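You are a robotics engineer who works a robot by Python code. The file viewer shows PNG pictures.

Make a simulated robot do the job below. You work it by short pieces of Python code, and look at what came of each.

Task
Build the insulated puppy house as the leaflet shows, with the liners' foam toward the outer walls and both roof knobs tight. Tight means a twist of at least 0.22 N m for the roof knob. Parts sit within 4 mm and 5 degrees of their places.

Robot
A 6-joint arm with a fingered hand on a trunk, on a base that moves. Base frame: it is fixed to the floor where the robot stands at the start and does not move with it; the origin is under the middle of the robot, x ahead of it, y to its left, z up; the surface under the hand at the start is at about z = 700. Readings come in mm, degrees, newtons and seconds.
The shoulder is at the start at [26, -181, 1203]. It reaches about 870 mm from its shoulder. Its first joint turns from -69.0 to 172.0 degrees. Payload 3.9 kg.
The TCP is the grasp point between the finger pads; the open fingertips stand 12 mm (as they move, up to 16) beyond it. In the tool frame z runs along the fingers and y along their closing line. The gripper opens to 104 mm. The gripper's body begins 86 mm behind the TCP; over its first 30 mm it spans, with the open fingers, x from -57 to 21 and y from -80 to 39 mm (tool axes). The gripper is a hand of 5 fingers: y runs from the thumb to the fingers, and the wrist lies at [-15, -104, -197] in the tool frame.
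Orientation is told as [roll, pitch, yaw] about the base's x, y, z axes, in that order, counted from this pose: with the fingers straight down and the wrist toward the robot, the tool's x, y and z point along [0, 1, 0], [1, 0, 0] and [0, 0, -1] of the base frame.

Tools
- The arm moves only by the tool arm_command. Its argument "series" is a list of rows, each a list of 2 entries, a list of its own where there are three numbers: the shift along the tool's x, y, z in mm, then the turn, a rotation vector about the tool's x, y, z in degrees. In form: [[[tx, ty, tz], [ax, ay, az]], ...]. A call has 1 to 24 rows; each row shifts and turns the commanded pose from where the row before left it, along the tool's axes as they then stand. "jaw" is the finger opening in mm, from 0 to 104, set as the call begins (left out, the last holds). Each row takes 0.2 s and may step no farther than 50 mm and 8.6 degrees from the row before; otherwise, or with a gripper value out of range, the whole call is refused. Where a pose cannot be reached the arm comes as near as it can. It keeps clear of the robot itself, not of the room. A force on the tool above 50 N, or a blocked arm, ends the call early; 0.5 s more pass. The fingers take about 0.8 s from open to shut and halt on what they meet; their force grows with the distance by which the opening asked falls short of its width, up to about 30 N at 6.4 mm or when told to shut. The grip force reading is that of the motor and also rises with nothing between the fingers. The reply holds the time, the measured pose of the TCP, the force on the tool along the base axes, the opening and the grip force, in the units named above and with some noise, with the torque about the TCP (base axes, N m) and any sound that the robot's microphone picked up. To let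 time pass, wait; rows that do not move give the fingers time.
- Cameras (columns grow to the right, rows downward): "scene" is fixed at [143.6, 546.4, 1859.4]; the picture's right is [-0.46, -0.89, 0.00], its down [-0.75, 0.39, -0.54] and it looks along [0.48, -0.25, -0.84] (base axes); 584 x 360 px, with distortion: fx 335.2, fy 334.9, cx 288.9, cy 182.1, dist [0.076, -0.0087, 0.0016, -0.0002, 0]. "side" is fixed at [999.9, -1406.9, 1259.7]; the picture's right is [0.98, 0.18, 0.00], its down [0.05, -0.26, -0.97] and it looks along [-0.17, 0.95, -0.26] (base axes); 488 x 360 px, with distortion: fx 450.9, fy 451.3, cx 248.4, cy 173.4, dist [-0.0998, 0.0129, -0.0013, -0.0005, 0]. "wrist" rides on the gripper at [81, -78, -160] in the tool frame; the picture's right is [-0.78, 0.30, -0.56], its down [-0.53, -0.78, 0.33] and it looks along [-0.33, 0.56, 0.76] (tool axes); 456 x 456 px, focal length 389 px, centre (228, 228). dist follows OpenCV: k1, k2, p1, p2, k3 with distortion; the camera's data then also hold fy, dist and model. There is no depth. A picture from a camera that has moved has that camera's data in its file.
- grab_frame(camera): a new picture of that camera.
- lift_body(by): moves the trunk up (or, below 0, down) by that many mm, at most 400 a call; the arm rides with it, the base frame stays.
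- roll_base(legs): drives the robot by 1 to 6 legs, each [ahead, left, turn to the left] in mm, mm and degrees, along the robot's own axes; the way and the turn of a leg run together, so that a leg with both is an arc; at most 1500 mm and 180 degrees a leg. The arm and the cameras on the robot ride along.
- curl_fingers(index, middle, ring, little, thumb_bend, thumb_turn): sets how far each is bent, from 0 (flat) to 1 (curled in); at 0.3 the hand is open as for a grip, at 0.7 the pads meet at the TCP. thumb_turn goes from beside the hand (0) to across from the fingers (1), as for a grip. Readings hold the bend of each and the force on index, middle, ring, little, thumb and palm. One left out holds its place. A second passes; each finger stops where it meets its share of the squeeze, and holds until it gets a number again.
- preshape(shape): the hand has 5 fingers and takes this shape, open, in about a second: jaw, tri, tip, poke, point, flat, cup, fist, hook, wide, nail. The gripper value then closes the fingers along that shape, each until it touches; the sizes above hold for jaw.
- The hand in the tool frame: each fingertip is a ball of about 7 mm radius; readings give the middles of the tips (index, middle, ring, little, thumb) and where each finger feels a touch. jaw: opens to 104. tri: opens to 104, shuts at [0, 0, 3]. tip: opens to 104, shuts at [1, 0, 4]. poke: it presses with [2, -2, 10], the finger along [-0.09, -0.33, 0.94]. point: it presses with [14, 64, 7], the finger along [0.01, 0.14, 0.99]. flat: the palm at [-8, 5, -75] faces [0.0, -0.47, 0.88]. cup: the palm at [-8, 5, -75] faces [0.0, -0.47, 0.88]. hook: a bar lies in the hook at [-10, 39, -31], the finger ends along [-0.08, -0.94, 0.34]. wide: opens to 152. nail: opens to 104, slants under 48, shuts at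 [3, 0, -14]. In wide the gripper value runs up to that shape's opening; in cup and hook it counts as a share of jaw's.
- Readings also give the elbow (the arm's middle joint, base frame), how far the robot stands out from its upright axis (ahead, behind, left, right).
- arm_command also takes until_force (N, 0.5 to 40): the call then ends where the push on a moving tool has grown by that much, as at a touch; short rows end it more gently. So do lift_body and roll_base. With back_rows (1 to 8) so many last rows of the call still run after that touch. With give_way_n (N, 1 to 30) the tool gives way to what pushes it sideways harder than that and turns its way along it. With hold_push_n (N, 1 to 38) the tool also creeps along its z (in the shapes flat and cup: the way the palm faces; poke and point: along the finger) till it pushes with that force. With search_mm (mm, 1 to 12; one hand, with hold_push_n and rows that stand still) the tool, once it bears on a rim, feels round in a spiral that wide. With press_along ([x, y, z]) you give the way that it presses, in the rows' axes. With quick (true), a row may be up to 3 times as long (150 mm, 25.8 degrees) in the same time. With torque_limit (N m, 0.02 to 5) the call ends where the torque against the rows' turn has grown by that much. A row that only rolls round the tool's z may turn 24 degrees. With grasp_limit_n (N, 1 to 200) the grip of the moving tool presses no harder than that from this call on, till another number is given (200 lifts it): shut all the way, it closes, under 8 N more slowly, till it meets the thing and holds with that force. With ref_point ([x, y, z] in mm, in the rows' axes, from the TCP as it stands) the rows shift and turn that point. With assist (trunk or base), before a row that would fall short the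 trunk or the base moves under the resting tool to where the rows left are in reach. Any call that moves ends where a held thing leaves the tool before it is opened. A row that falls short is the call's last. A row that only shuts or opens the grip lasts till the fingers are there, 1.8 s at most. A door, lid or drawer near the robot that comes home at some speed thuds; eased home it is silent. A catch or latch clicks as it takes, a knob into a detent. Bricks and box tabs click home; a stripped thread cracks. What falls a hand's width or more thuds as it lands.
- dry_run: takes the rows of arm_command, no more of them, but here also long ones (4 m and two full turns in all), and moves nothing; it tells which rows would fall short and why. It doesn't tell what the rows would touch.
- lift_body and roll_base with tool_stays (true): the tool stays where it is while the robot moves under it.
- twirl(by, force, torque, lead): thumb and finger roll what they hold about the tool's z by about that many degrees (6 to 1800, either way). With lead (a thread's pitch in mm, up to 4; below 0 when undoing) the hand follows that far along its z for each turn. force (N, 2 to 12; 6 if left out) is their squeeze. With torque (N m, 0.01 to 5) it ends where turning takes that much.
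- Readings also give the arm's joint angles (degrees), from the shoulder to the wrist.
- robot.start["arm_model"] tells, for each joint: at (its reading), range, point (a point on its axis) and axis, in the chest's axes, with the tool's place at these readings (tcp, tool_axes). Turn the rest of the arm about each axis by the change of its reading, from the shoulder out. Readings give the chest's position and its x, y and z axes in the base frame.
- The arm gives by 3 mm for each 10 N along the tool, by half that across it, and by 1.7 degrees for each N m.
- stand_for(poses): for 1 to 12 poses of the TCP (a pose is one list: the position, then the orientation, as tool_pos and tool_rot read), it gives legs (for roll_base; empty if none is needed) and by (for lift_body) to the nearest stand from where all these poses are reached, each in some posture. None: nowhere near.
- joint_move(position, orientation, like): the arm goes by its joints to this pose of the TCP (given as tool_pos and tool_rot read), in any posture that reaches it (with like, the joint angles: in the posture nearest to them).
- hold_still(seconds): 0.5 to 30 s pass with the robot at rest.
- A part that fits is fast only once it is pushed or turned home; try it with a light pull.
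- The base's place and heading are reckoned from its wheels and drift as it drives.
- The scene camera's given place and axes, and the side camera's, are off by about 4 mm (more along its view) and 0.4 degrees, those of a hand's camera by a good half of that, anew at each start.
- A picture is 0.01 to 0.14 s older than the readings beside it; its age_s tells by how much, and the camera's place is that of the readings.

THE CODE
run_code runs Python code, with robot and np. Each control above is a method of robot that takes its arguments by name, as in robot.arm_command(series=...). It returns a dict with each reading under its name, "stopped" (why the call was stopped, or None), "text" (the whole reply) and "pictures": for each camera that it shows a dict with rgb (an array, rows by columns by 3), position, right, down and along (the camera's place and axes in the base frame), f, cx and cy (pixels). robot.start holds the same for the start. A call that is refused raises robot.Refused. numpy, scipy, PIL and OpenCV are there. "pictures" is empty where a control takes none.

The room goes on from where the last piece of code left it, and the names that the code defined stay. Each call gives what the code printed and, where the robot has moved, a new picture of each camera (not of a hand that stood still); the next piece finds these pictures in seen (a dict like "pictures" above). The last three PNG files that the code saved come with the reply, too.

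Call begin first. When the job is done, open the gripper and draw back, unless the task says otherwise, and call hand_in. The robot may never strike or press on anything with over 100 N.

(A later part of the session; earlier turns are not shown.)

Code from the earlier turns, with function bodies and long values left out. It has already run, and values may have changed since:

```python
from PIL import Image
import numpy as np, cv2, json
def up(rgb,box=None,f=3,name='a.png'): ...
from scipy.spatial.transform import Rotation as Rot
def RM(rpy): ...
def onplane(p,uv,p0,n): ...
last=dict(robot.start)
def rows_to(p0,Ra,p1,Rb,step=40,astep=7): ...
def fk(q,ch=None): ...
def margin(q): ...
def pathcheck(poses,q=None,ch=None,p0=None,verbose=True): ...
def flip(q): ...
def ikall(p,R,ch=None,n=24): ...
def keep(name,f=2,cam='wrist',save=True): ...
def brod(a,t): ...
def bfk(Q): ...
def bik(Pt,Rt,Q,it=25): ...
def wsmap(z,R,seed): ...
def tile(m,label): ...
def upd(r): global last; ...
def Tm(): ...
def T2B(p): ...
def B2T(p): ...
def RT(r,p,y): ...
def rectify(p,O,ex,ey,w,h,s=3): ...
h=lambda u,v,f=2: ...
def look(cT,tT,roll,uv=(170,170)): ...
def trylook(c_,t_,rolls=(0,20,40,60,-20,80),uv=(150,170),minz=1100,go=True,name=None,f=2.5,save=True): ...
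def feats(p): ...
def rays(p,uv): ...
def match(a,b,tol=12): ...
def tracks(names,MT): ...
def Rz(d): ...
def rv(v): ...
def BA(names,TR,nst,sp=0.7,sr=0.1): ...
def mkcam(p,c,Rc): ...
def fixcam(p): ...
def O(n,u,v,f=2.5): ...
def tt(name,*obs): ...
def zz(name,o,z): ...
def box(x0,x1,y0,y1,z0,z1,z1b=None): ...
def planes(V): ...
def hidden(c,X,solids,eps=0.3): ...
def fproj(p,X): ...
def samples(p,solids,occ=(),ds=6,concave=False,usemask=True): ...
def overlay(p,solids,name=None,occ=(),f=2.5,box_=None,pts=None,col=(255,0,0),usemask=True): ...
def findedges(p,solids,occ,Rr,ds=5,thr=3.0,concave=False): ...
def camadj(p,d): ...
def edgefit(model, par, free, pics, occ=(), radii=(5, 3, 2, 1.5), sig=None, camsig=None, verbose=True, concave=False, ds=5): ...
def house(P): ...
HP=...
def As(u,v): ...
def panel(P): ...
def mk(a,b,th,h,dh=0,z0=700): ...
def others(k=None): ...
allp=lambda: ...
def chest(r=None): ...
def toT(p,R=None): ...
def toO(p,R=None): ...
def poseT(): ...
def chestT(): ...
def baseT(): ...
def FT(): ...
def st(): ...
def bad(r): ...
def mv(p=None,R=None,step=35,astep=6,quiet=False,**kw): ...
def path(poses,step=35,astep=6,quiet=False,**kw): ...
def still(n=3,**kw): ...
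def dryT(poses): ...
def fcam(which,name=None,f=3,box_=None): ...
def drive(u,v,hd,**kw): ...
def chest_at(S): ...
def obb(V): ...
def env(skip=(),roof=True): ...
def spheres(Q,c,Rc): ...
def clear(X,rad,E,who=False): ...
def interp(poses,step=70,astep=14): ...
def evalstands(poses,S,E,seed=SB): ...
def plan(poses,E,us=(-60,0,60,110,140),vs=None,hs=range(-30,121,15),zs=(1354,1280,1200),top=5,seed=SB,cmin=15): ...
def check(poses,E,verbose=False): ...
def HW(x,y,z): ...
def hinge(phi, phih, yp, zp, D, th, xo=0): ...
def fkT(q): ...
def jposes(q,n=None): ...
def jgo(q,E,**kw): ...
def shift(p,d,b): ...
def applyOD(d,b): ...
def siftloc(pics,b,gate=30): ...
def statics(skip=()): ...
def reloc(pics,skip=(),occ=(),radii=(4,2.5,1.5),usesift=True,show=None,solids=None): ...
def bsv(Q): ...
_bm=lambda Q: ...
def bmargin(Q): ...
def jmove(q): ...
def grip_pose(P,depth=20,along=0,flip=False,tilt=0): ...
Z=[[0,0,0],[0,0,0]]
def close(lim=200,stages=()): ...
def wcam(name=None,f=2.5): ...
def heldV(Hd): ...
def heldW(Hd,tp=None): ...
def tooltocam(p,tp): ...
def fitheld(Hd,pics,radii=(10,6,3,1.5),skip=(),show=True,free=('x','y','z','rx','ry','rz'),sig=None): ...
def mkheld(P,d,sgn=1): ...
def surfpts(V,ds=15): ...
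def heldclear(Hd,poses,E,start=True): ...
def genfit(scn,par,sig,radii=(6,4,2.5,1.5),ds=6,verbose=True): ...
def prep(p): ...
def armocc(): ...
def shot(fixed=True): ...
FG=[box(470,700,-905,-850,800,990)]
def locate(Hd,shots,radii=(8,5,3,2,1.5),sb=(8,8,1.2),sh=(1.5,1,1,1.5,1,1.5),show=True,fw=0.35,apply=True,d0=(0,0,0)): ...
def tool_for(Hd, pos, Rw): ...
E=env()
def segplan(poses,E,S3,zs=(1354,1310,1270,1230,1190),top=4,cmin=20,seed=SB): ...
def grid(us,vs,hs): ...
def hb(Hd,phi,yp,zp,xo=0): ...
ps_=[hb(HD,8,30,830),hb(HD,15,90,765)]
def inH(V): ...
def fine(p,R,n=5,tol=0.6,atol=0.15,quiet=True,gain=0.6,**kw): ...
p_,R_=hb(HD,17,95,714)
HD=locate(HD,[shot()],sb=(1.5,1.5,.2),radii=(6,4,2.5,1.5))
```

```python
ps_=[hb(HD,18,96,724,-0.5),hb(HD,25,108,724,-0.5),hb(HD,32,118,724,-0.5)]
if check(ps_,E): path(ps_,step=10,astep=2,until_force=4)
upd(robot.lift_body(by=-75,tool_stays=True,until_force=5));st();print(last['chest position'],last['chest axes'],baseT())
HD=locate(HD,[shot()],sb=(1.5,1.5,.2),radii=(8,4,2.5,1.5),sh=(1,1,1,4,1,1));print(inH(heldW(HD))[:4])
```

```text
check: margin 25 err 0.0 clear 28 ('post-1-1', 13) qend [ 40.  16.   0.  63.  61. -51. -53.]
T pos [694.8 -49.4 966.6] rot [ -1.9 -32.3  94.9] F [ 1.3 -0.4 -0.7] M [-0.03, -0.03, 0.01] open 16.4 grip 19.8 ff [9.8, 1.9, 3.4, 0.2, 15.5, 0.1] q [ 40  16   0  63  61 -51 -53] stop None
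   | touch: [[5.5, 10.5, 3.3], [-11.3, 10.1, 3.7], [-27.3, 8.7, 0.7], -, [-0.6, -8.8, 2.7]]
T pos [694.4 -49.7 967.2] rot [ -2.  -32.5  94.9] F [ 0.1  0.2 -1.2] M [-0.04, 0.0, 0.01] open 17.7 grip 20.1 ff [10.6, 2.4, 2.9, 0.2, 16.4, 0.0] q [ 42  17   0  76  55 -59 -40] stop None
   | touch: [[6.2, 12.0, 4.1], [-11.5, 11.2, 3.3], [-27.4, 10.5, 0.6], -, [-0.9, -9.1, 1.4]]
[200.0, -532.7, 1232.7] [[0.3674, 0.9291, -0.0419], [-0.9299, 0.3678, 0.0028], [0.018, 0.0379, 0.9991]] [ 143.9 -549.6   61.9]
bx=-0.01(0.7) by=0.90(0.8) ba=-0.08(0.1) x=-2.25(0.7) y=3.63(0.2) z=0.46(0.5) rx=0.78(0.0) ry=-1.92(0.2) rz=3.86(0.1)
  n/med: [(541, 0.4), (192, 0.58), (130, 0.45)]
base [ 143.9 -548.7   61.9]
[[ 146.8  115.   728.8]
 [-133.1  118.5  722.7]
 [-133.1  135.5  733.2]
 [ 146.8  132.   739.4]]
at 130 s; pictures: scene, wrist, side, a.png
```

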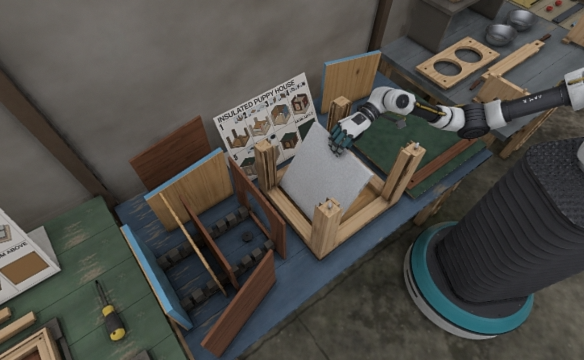

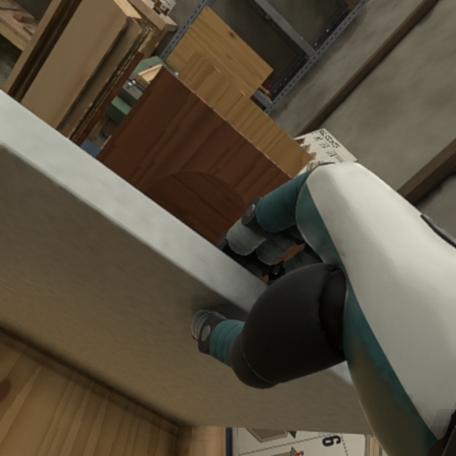

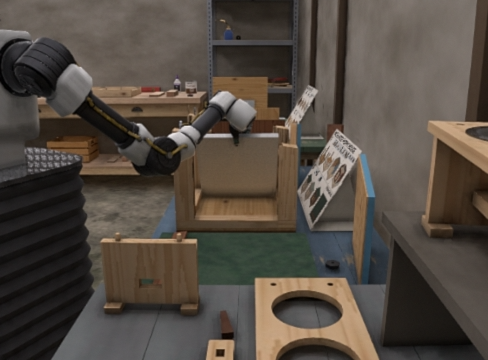

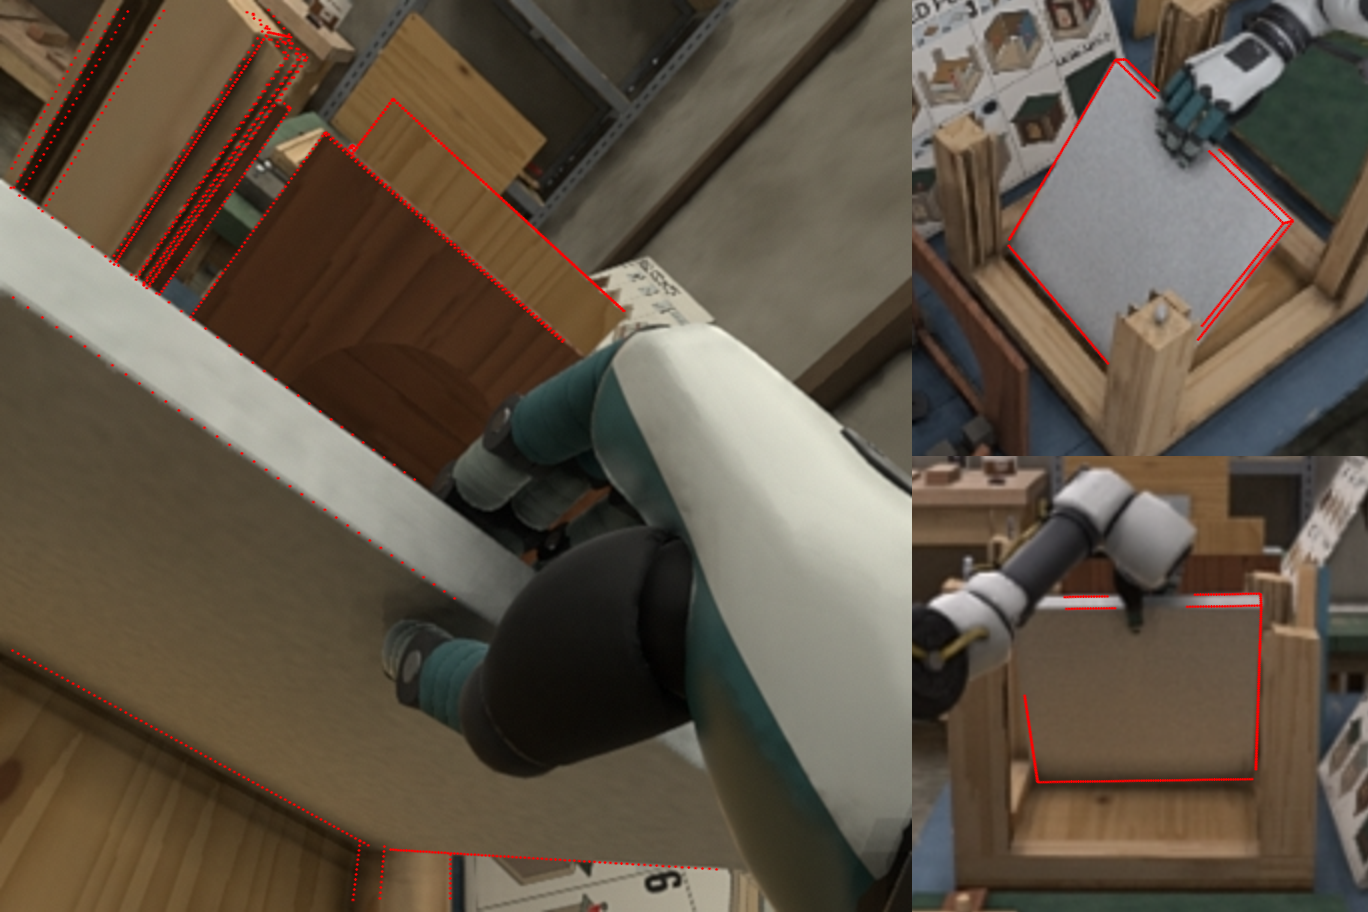

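```python
HD.update(x=-2.5,ry=-0.5,rx=0.6,rz=3.8,y=3.2,z=0.3)
w=wcam();wt=tooltocam(w,w['tool'])
for uv in [(192,328),(200,350),(215,358),(232,368),(262,388),(300,378),(340,364),(212,310),(243,322),(275,277)]: print(uv,onplane(wt,uv,[0,0,0],[1,0,0]))
up(w['rgb'],(150,150,456,456),3,'a.png')
ps_=[hb(HD,40,128,723),hb(HD,48,135,723),hb(HD,55,138,723)]
check(ps_,E,True)
```

```text
(192, 328) [ 0.  -9.9 23.1]
(200, 350) [  0.  -24.    5.2]
(215, 358) [ -0.  -29.3 -11.5]
(232, 368) [  0.  -34.7 -27.5]
(262, 388) [  0.  -43.1 -50.2]
(300, 378) [  0.  -40.2 -68.2]
(340, 364) [  0.  -36.7 -83.9]
(212, 310) [ 0.  -2.   7.6]
(243, 322) [  0.  -14.  -25.4]
(275, 277) [  0.    5.2 -40.1]
[695.1 -49.6 967.2] [ -2.  -32.5  94.9] [ 42.  17.   0.  76.  55. -59. -40.] 0 28 ('post-1-1', 13)
[695.1 -60.2 954.6] [ -2.3 -36.5  95. ] [ 38.  19.   0.  78.  61. -54. -43.] 0 28 ('post-1-1', 13)
[695.1 -70.8 942. ] [ -2.7 -40.5  95.2] [ 34.  21.   0.  80.  68. -49. -48.] 0 31 ('post-1-1', 13)
[695.2 -81.7 928.7] [ -3.2 -44.5  95.5] [ 30.  23.   0.  80.  77. -44. -54.] 0 38 ('post-1-1', 13)
[695.2 -92.6 915.5] [ -3.8 -48.5  96. ] [ 27.  25.   0.  79.  88. -41. -63.] 0 46 ('post-1-1', 13)
[ 695.3 -111.5  889.2] [ -5.  -55.4  96.9] [ 24.  28.   0.  72. 112. -40. -86.] 0 63 ('post-1-1', 13)
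check: margin 38 err 0.0 clear 28 ('post-1-1', 13) qend [ 24.  28.   0.  72. 112. -40. -86.]
at 130 s; pictures: a.png
```

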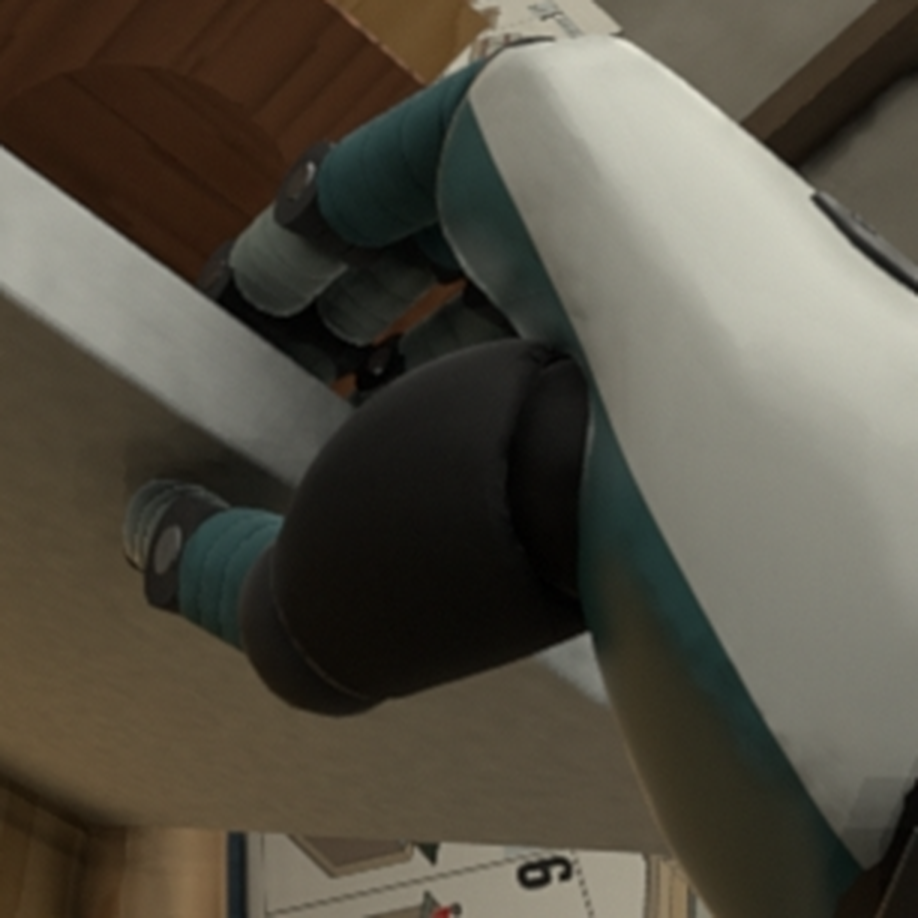

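```python
path(ps_,step=10,astep=2,until_force=4)
def hb2(Hd,phi,phih,yp,zp,xo=0):
    p,_=hinge(phi,phi,yp,zp,Hd['h']-Hd['d'],Hd['th'],xo);return tool_for(Hd,p,RM([0,-phih,90+HP['yaw']]))
for phi in (60,65,70):
    ps_=[hb2(HD,phi,55,151-20*np.cos(np.radians(phi)),721)]
    if not (check(ps_,E) and path(ps_,step=6,until_force=4,grasp_limit_n=12)): break
up(wcam()['rgb'],None,2,'a.png');fcam('scene','b.png',5,(230,100,430,270));fcam('side','c.png',5,(140,90,340,260));None
```

```text
T pos [ 696.3 -105.3  900.2] rot [ -4.3 -53.3  96.1] F [-0.5 -1.1  0.7] M [-0.02, -0.01, 0.03] open 17.8 grip 20.4 ff [11.0, 2.6, 2.6, 0.3, 16.8, 0.0] q [ 25  27   0  75 104 -39 -78] stop stopped in row 14: the force on the tool changed by as much as was asked; the commanded pose now lies on the row's line, as far along as the tool got
   | touch: [[5.8, 12.0, 4.5], [-10.8, 10.7, 2.6], [-28.6, 9.9, -0.5], [-42.5, 8.6, -13.0], [0.1, -9.0, 1.5]]
   | stopped in row 14: the force on the tool changed by as much as was asked; the commanded pose now lies on the row's line, as far along as the tool got
check: margin 37 err 0.0 clear 58 ('post-1-1', 13) qend [ 24.  28.   0.  68. 117. -41. -92.]
T pos [ 696.4 -105.8  899.8] rot [ -4.5 -53.4  96.3] F [ 1.2 -2.5  1.6] M [0.01, 0.03, -0.05] open 17.7 grip 13.6 ff [7.5, 1.1, 1.1, 0.2, 10.3, 0.1] q [ 25  27   0  75 104 -39 -78] stop stopped in row 2: the force on the tool changed by as much as was asked; the commanded pose now lies on the row's line, as far along as the tool got
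   | touch: [[6.7, 11.9, 4.4], [-10.2, 10.5, 2.4], [-26.9, 10.0, -0.3], [-42.9, 9.3, -12.3], [0.1, -9.4, 3.1]]
   | stopped in row 2: the force on the tool changed by as much as was asked; the commanded pose now lies on the row's line, as far along as the tool got
at 136 s; pictures: scene, wrist, side, a.png, b.png, c.png
```

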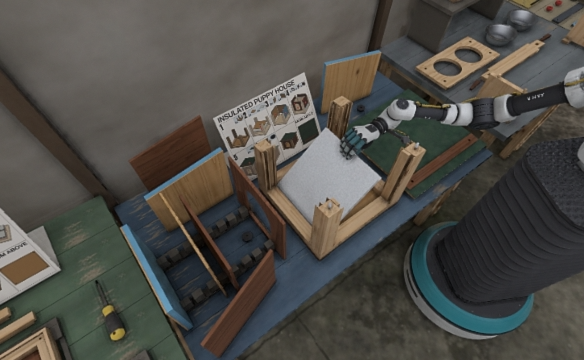

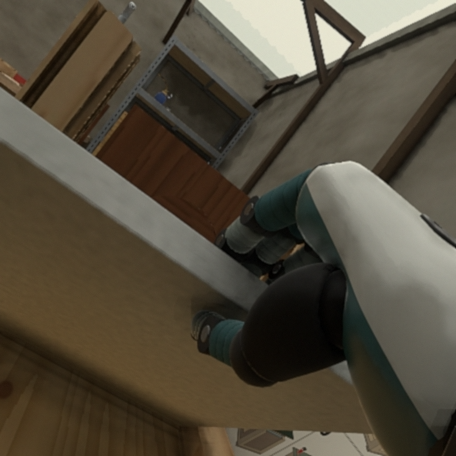

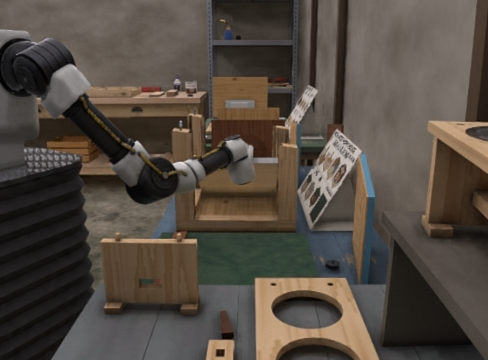

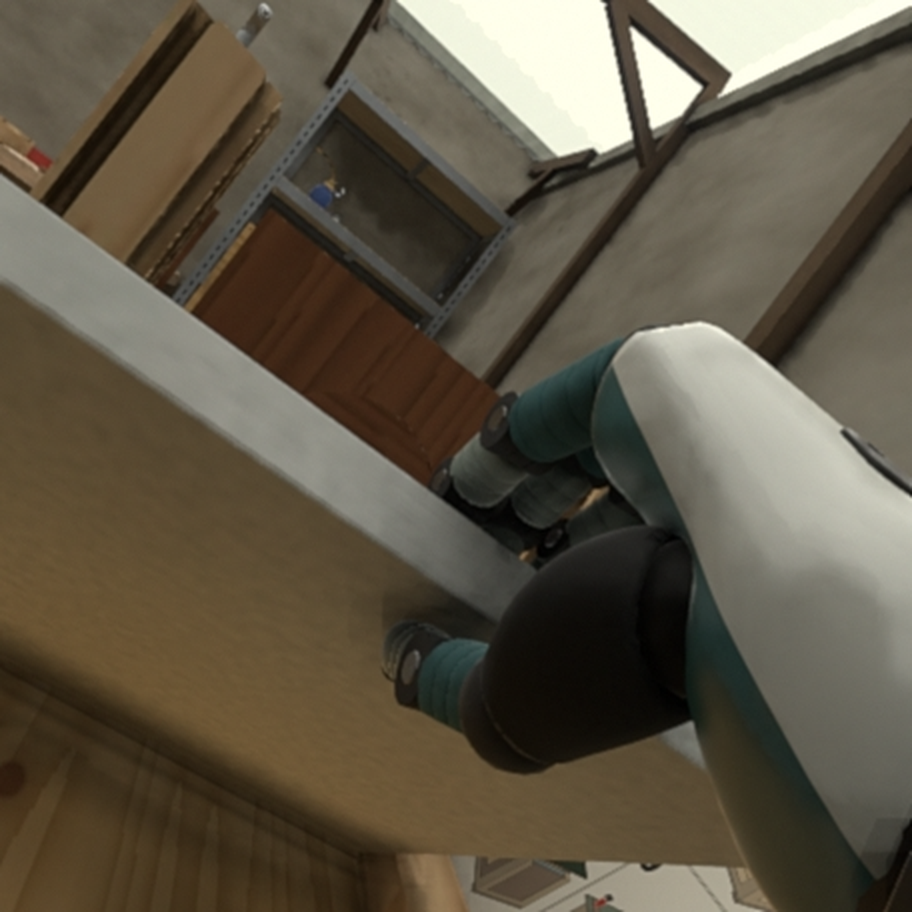

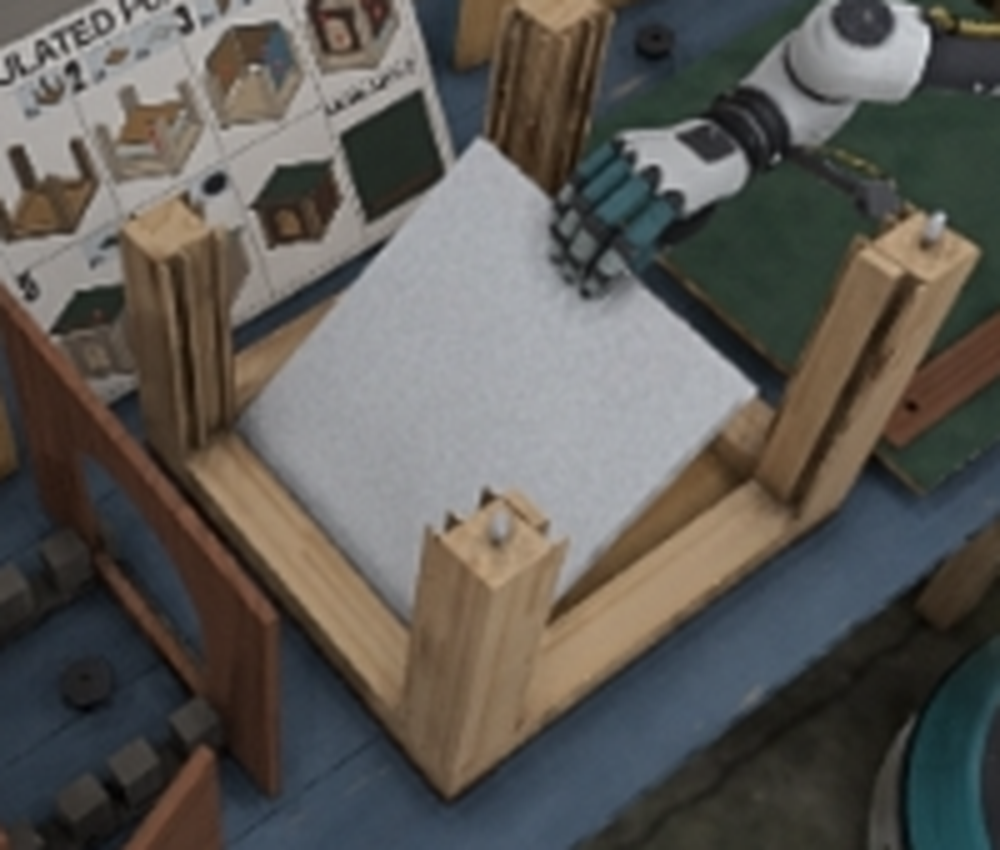

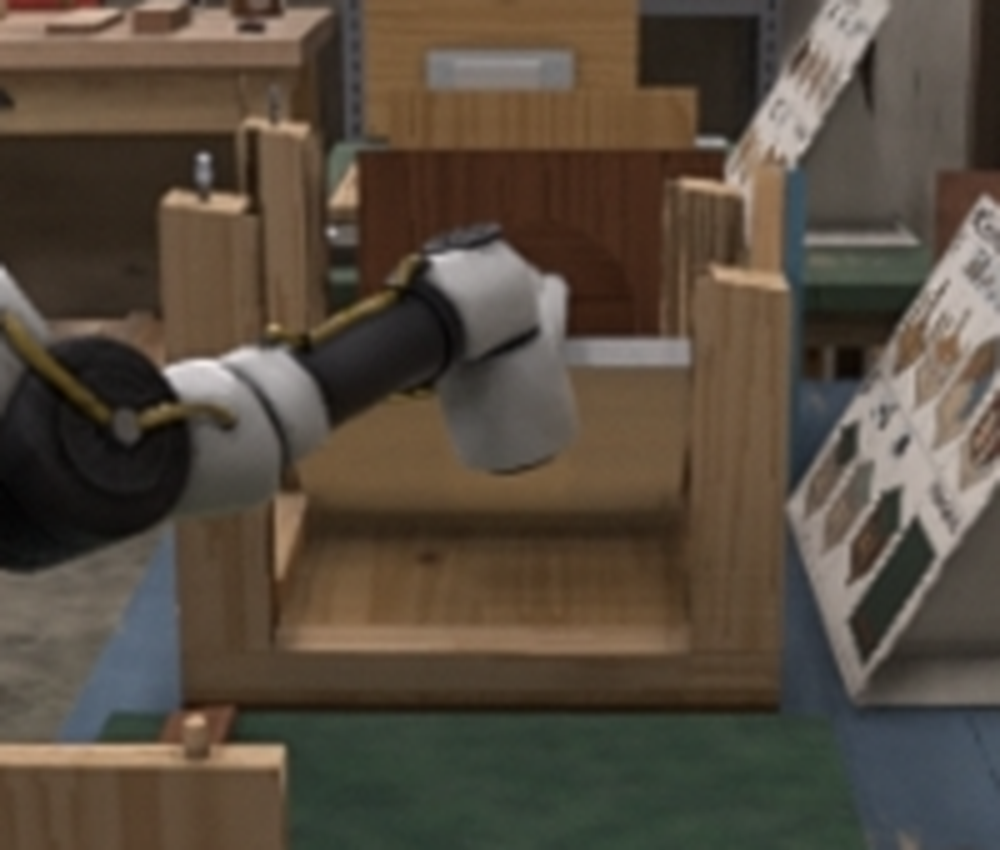

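```python
H2=locate(HD,[shot()],sb=(0.5,0.5,.05),radii=(3,2,1.5),sh=(1,1,1,2,.5,1),fw=1,apply=False);print(inH(heldW(H2)));print(inH(heldW(HD))[:4])
def drawarm(name):
    c,Rc=chestT();X,rad=spheres(np.array([last['joint angles']],float),c[None],Rc[None]);ims=[]
    for which in ('scene','side'):
        p=fcam(which);im=overlay(p,[],f=2.5);d=(X[0]-p['position'])@np.array(p['along'])
        for (u,v),r,z in zip(fproj(p,X[0]),rad,d): cv2.circle(im,(int(u*2.5),int(v*2.5)),int(r*p['f']/z*2.5),(255,255,0),1)
        ims.append(im[:,-900:] if which=='scene' else im[:,:800])
    Image.fromarray(np.hstack(ims)).save(name)
drawarm('b.png')
```

```text
bx=-0.26(0.4) by=0.52(0.4) ba=0.07(0.0) x=-2.29(0.4) y=4.50(0.2) z=0.85(0.4) rx=0.58(0.1) ry=-0.50(0.1) rz=3.97(0.1)
  n/med: [(354, 0.6), (173, 0.24), (95, 0.74)]
[[ 141.6  138.   725.9]
 [-138.4  139.7  726.9]
 [-138.3  151.8  742.8]
 [ 141.7  150.   741.9]
 [ 140.8 -101.5  906.6]
 [-139.2  -99.8  907.6]
 [-139.1  -87.7  923.5]
 [ 140.9  -89.5  922.5]]
[[ 141.9  137.   725.5]
 [-138.1  138.2  725.8]
 [-138.   150.2  741.7]
 [ 142.   149.   741.4]]
at 136 s; pictures: a.png, b.png
```

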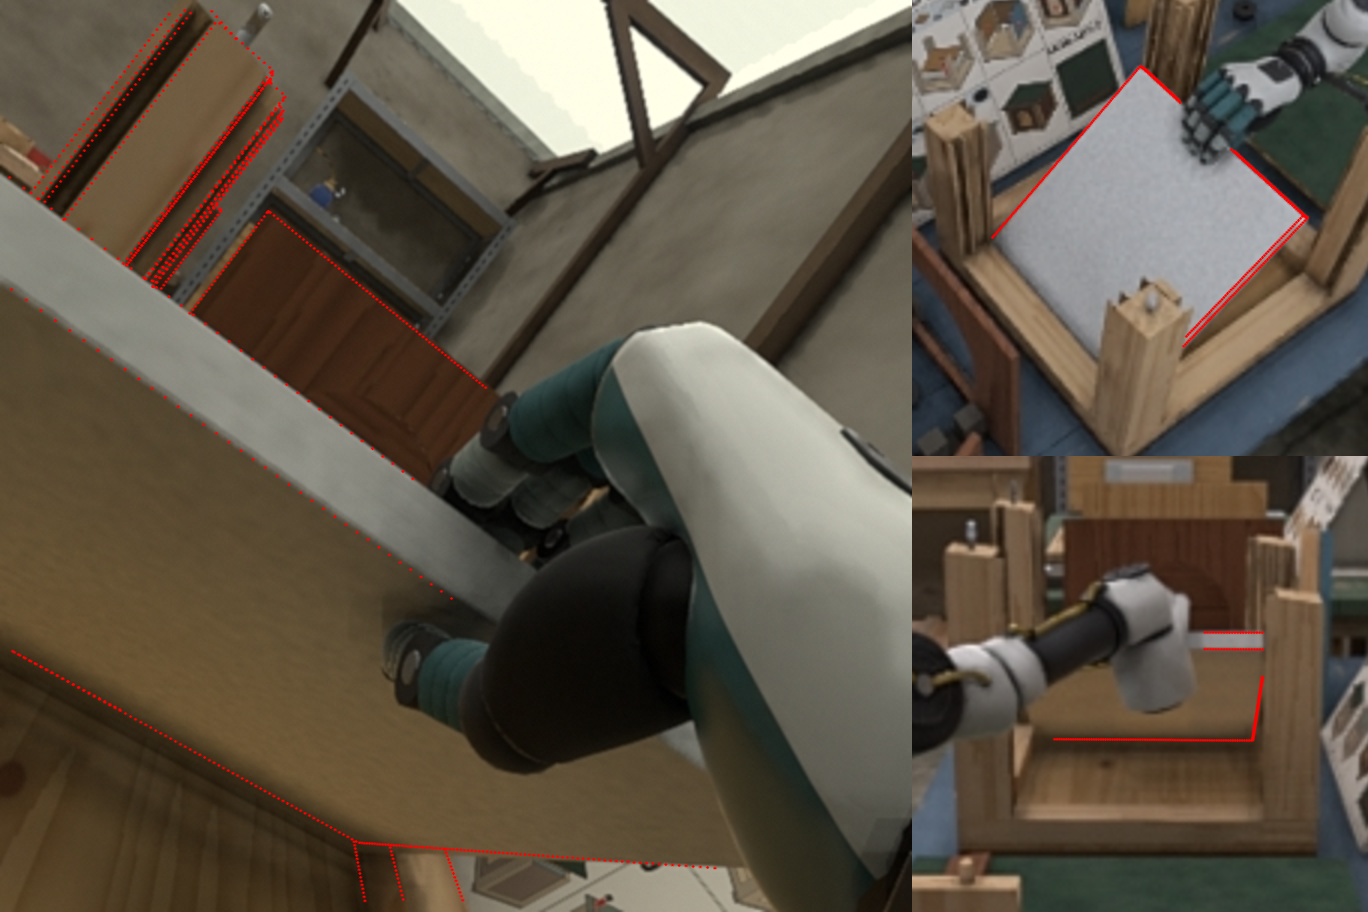

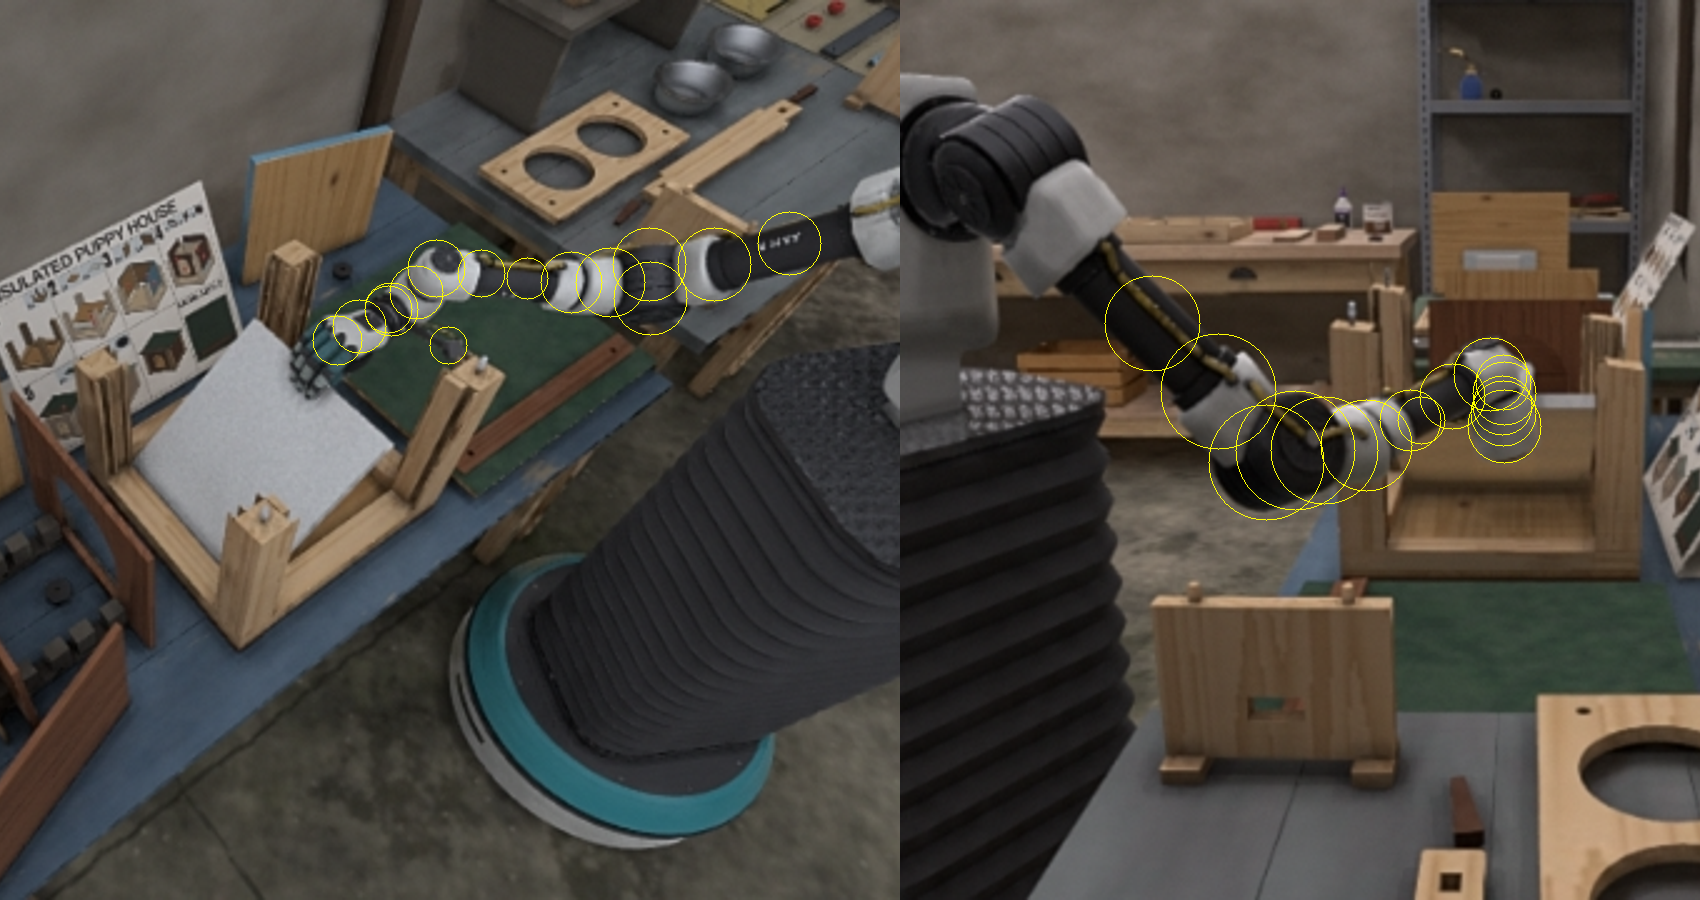

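```python
HD.update(y=4,z=0.6)
for phi in (56,61,66,70,74):
    ps_=[hb2(HD,phi,55,149.5-20*np.cos(np.radians(phi)),721.5,-1)]
    if not (check(ps_,E) and path(ps_,step=6,until_force=5)): break
up(wcam()['rgb'],None,2,'a.png');fcam('scene','b.png',5,(230,100,430,270));None
```

```text
check: margin 37 err 0.0 clear 58 ('post-1-1', 13) qend [ 24.  28.   0.  71. 113. -40. -87.]
T pos [ 695.4 -113.9  887.3] rot [ -4.8 -55.8  96.8] F [ 2.2 -4.   3.3] M [0.01, 0.01, -0.03] open 18.4 grip 12.3 ff [7.0, 1.1, 1.1, 0.0, 9.4, 0.0] q [ 25  28   0  71 114 -40 -87] stop stopped in row 4: the force on the tool changed by as much as was asked; the commanded pose now lies on the row's line, as far along as the tool got
   | touch: [[5.9, 11.8, 4.2], [-10.5, 11.3, 2.8], [-28.0, 9.7, -0.2], -, [0.0, -8.8, 1.6]]
   | stopped in row 4: the force on the tool changed by as much as was asked; the commanded pose now lies on the row's line, as far along as the tool got
at 137 s; pictures: scene, wrist, side, a.png, b.png
```

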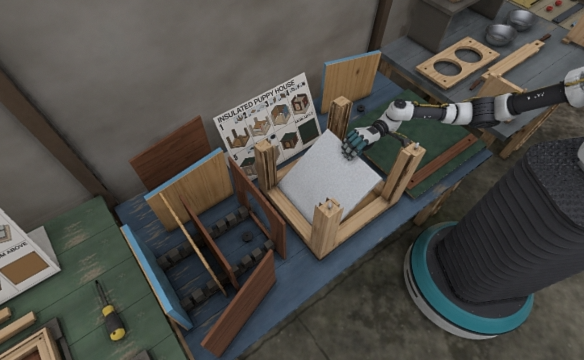

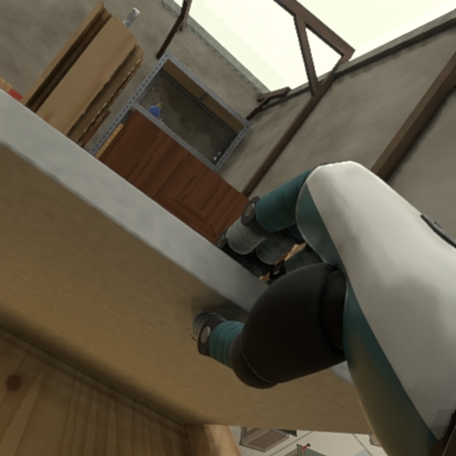

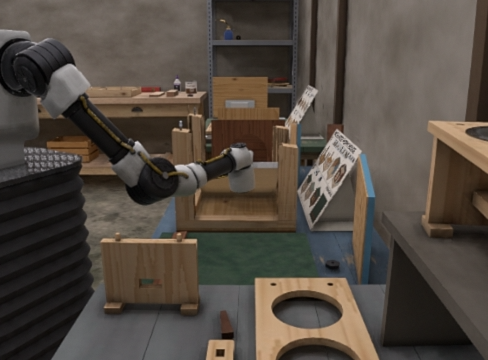

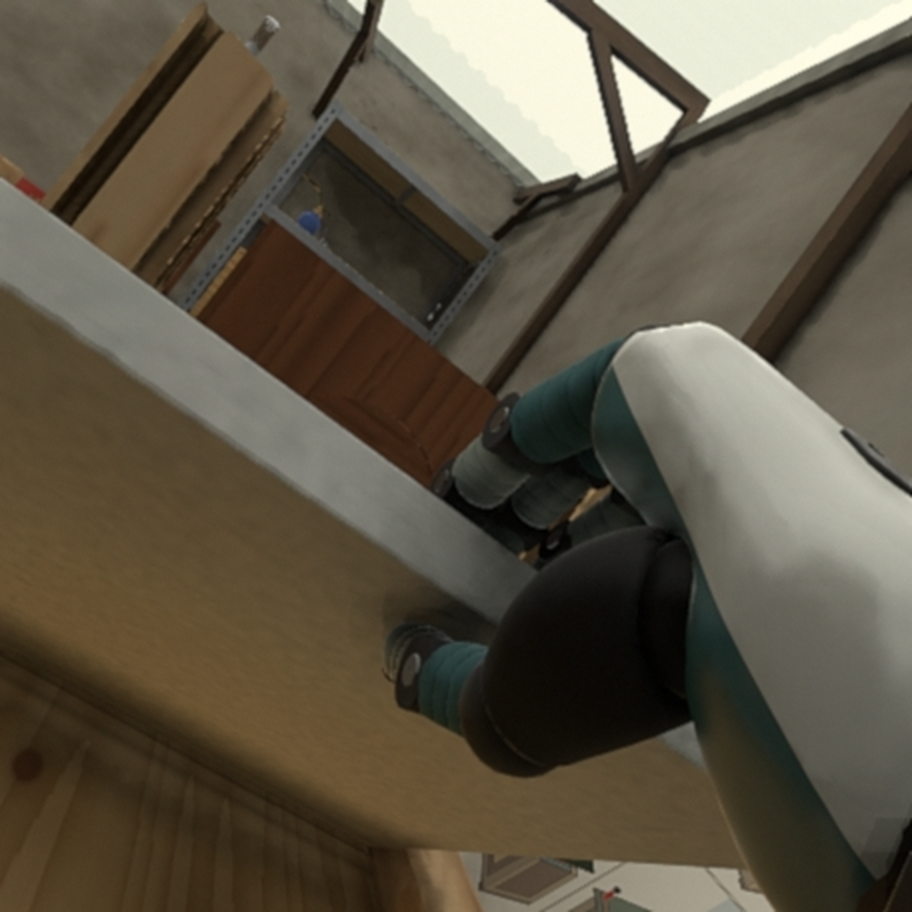

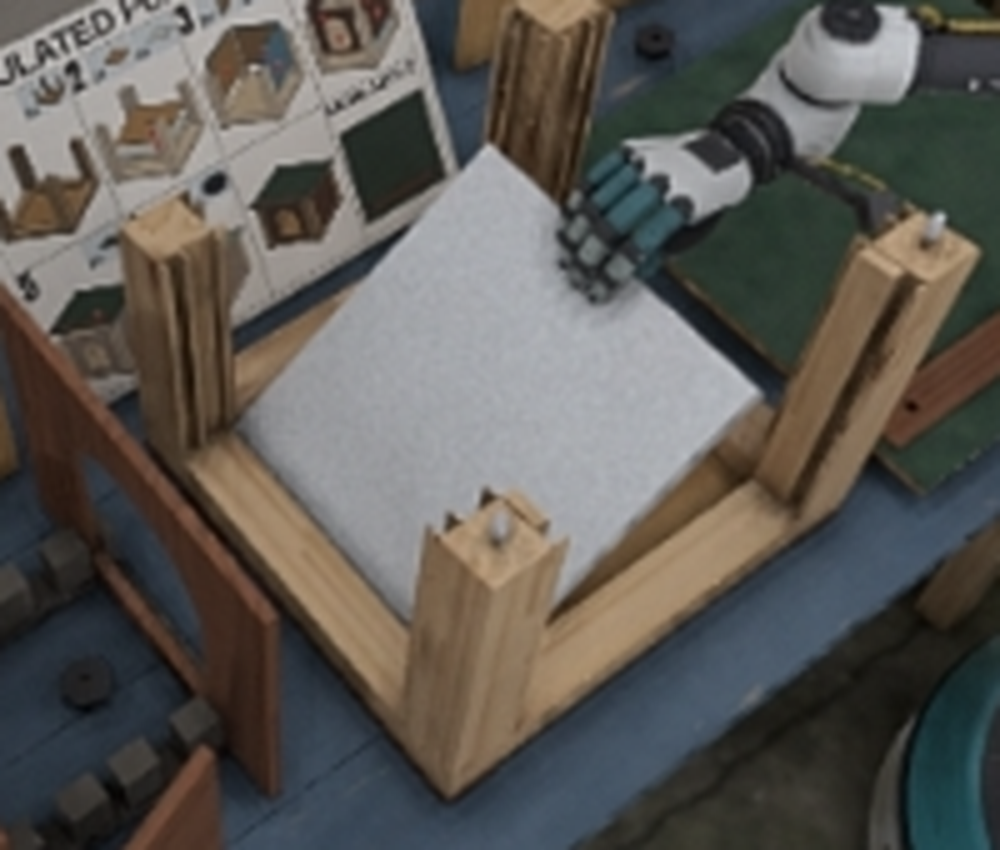

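```python
for phi in (57,62,67,71,75):
    ps_=[hb2(HD,phi,55,146.5-20*np.cos(np.radians(phi)),722,-0.5)]
    if not (check(ps_,E) and path(ps_,step=6,until_force=7)): break
up(wcam()['rgb'],None,2,'a.png');fcam('scene','b.png',5,(230,100,430,270));None
```

```text
check: margin 38 err 0.0 clear 65 ('post-1-1', 13) qend [ 23.  29.   0.  71. 115. -40. -88.]
T pos [ 694.6 -119.7  879.5] rot [ -5.2 -55.5  97.1] F [ 2.4 -4.   2.6] M [0.03, 0.04, -0.02] open 18.3 grip 11.8 ff [6.9, 0.8, 0.7, 0.0, 8.4, 0.1] q [ 24  29   0  71 115 -40 -89] stop None
   | touch: [[5.7, 11.5, 3.7], [-11.5, 10.5, 3.7], [-28.3, 8.9, -0.1], -, [-1.2, -8.8, 1.6]]
check: margin 38 err 0.0 clear 69 ('post-1-1', 13) qend [ 22.  29.   0.  68. 120. -42. -94.]
T pos [ 695.8 -129.9  858.9] rot [ -5.1 -55.6  96.9] F [ 0.9 -1.3  1.3] M [0.06, 0.04, 0.0] open 17.5 grip 11.5 ff [8.0, 1.5, 0.4, 0.0, 9.6, 0.0] q [ 23  29   0  68 120 -42 -95] stop None
   | touch: [[5.9, 11.7, 4.7], [-11.4, 10.5, 4.3], [-28.3, 7.6, 1.6], -, [-0.4, -10.2, 1.7]]
check: margin 39 err 0.0 clear 73 ('post1-1', 12) qend [ 22.  29.   0.  65. 124. -44. -99.]
T pos [ 692.5 -140.8  839.4] rot [ -4.8 -55.3  97.2] F [-0.4 -1.3  0.9] M [0.17, 0.08, -0.01] open 16.2 grip 11.8 ff [9.0, 1.1, 1.0, 0.0, 10.4, 0.1] q [ 22  29   0  64 124 -44 -99] stop None
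   | touch: [[5.3, 11.1, 4.2], [-11.6, 10.1, 4.0], [-26.6, 8.0, 1.3], -, [0.5, -11.1, 1.9]]
check: margin 38 err 0.0 clear 76 ('post1-1', 12) qend [  23.   29.    0.   60.  126.  -46. -104.]
T pos [ 694.4 -148.8  817.7] rot [ -5.4 -55.5  97.2] F [-0.8  1.4  2. ] M [0.27, 0.07, 0.01] open 15.9 grip 11.6 ff [10.7, 1.6, 1.2, 0.0, 11.4, 0.0] q [  23   29    0   58  127  -47 -105] stop None
   | touch: [[6.1, 10.8, 5.3], [-11.4, 10.0, 5.3], [-27.3, 8.1, 2.2], -, [0.2, -11.6, 1.9]]
check: margin 35 err 0.0 clear 60 ('rails', 12) qend [  24.   28.    0.   53.  129.  -50. -109.]
T pos [ 695.6 -151.   814.2] rot [ -5.5 -55.4  97.4] F [-2.  -0.3  3.6] M [0.22, -0.01, 0.01] open 16.5 grip 12.0 ff [10.1, 2.0, 1.8, 0.0, 11.6, 0.0] q [  24   29    0   57  128  -48 -107] stop stopped in row 3: the force on the tool changed by as much as was asked; the commanded pose now lies on the row's line, as far along as the tool got
   | touch: [[7.9, 13.5, 4.8], [-11.4, 11.0, 5.4], [-27.8, 8.9, 2.0], -, [0.3, -10.5, 0.6]]
   | stopped in row 3: the force on the tool changed by as much as was asked; the commanded pose now lies on the row's line, as far along as the tool got
at 144 s; pictures: scene, wrist, side, a.png, b.png
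```

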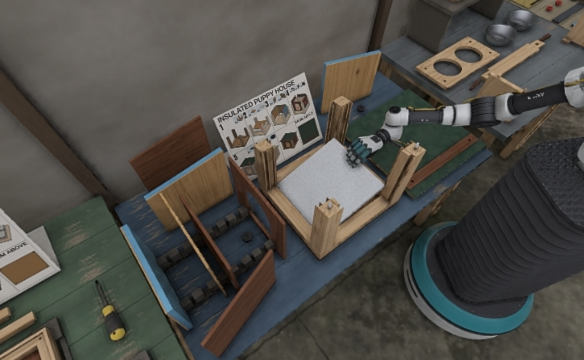

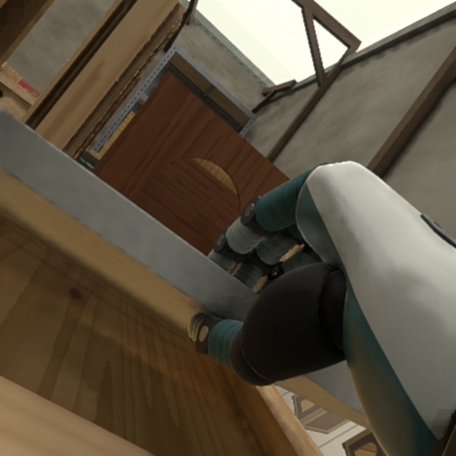

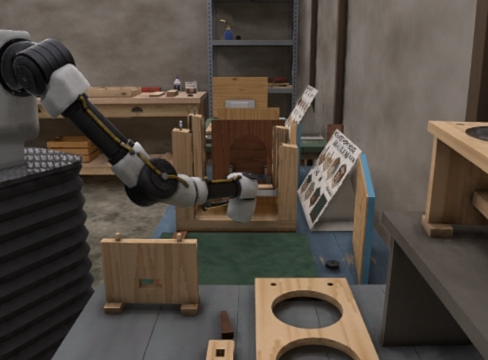

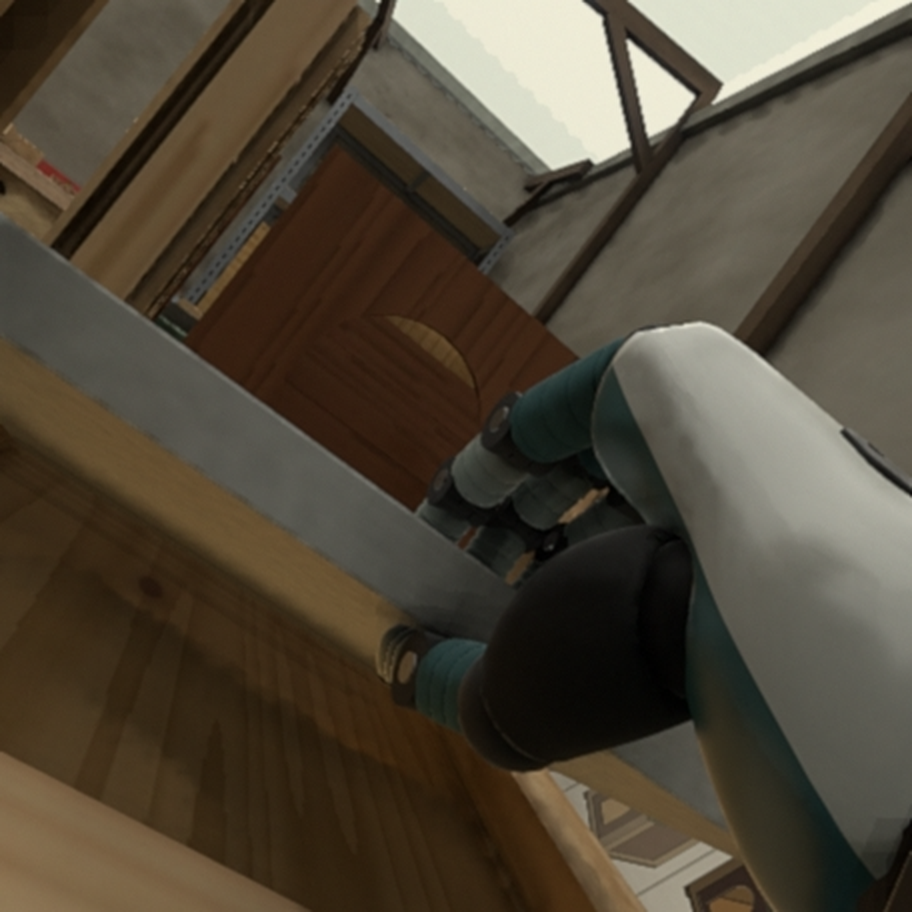

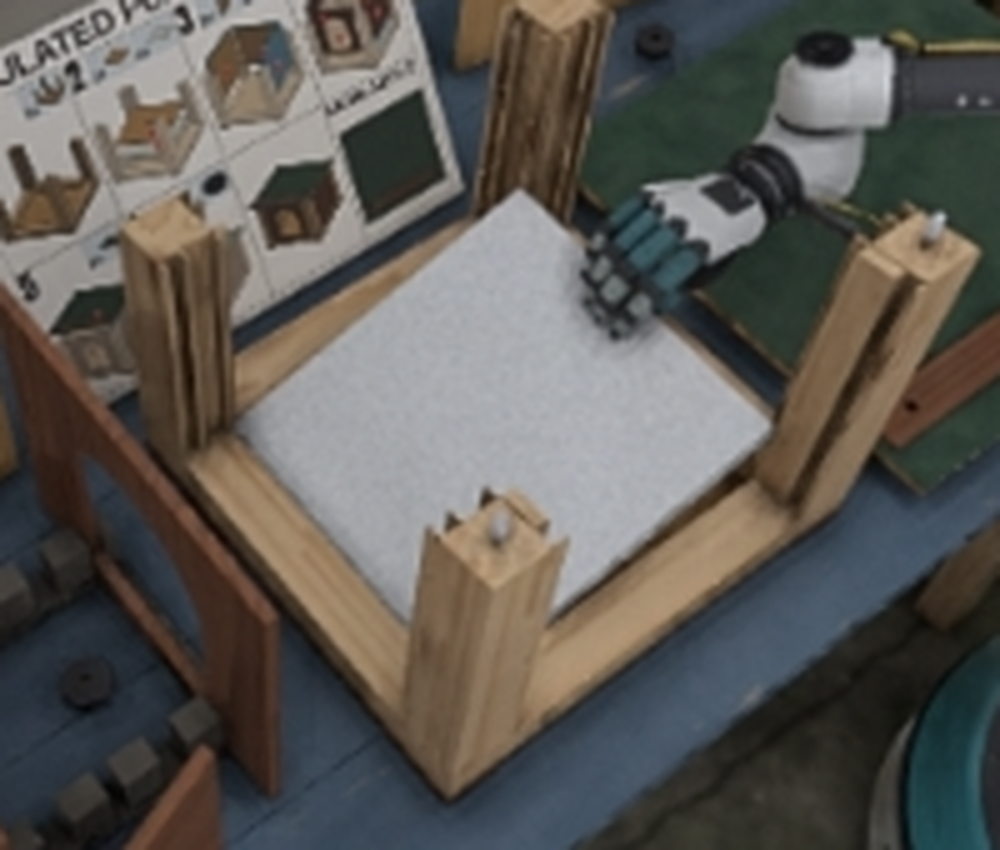

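```python
still(3)
def flat(P):
    V=box(-P['L']/2,P['L']/2,-P['W'],0,0,P['th'])@rv([P['rx'],0,0]).T@rv([0,P['ry'],0]).T@Rz(P['rz']).T+[P['x'],P['y'],P['z']]
    return [V@Rz(HP['yaw']).T+HW(0,0,0)]
def fitflat(P,shots,sig,radii=(5,3,2,1.5),ST=None):
    ST=ST or statics()
    def scn(q):
        o=[]
        for s in shots:
            o.append((s['w'],flat(q),ST,1))
            if 'sc' in s: o+=[(s['sc'],flat(q),ST+s['arm'],0.7),(s['sd'],flat(q),ST+s['arm']+FG,0.4)]
        return o
    q=genfit(scn,P,sig,radii,ds=4);o=scn(q)[-3:]
    Image.fromarray(np.hstack([overlay(o[0][0],o[0][1],occ=o[0][2],f=2),overlay(o[1][0],o[1][1],occ=o[1][2],f=6,box_=(255,115,407,267))])).save('a.png');print(inH(flat(q)[0]));return q
FP=fitflat(dict(L=280,W=300,th=20,x=0,y=141,z=721,rx=-17.5,ry=0,rz=0),[shot()],dict(x=2,y=3,z=2,rx=3,ry=.5,rz=1))
```

```text
T pos [ 695.8 -150.7  814.3] rot [ -5.4 -55.4  97.4] F [-1.6 -0.2  2.1] M [0.22, 0.04, 0.01] open 17.2 grip 11.4 ff [10.1, 1.9, 2.0, 0.0, 11.4, 0.0] q [  24   29    0   56  128  -48 -107] stop None
   | mean force: [-2.06, -0.47, 2.91]
   | touch: [[7.2, 12.2, 5.0], [-10.2, 11.4, 4.6], [-26.9, 9.7, 1.4], -, [0.9, -9.8, 1.4]]
x=-1.16(0.6) y=140.60(0.3) z=725.30(0.2) rx=-16.33(0.0) ry=0.12(0.1) rz=-0.12(0.2)
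  n/med: [(119, 0.22), (348, 0.2), (85, 1.17)]
[[-141.6 -147.   809.9]
 [ 138.4 -147.6  809.3]
 [ 138.8  140.3  725. ]
 [-141.2  140.9  725.6]
 [-141.5 -141.4  829.1]
 [ 138.5 -142.   828.5]
 [ 138.9  145.9  744.2]
 [-141.1  146.5  744.8]]
at 145 s; pictures: scene, wrist, side, a.png
```

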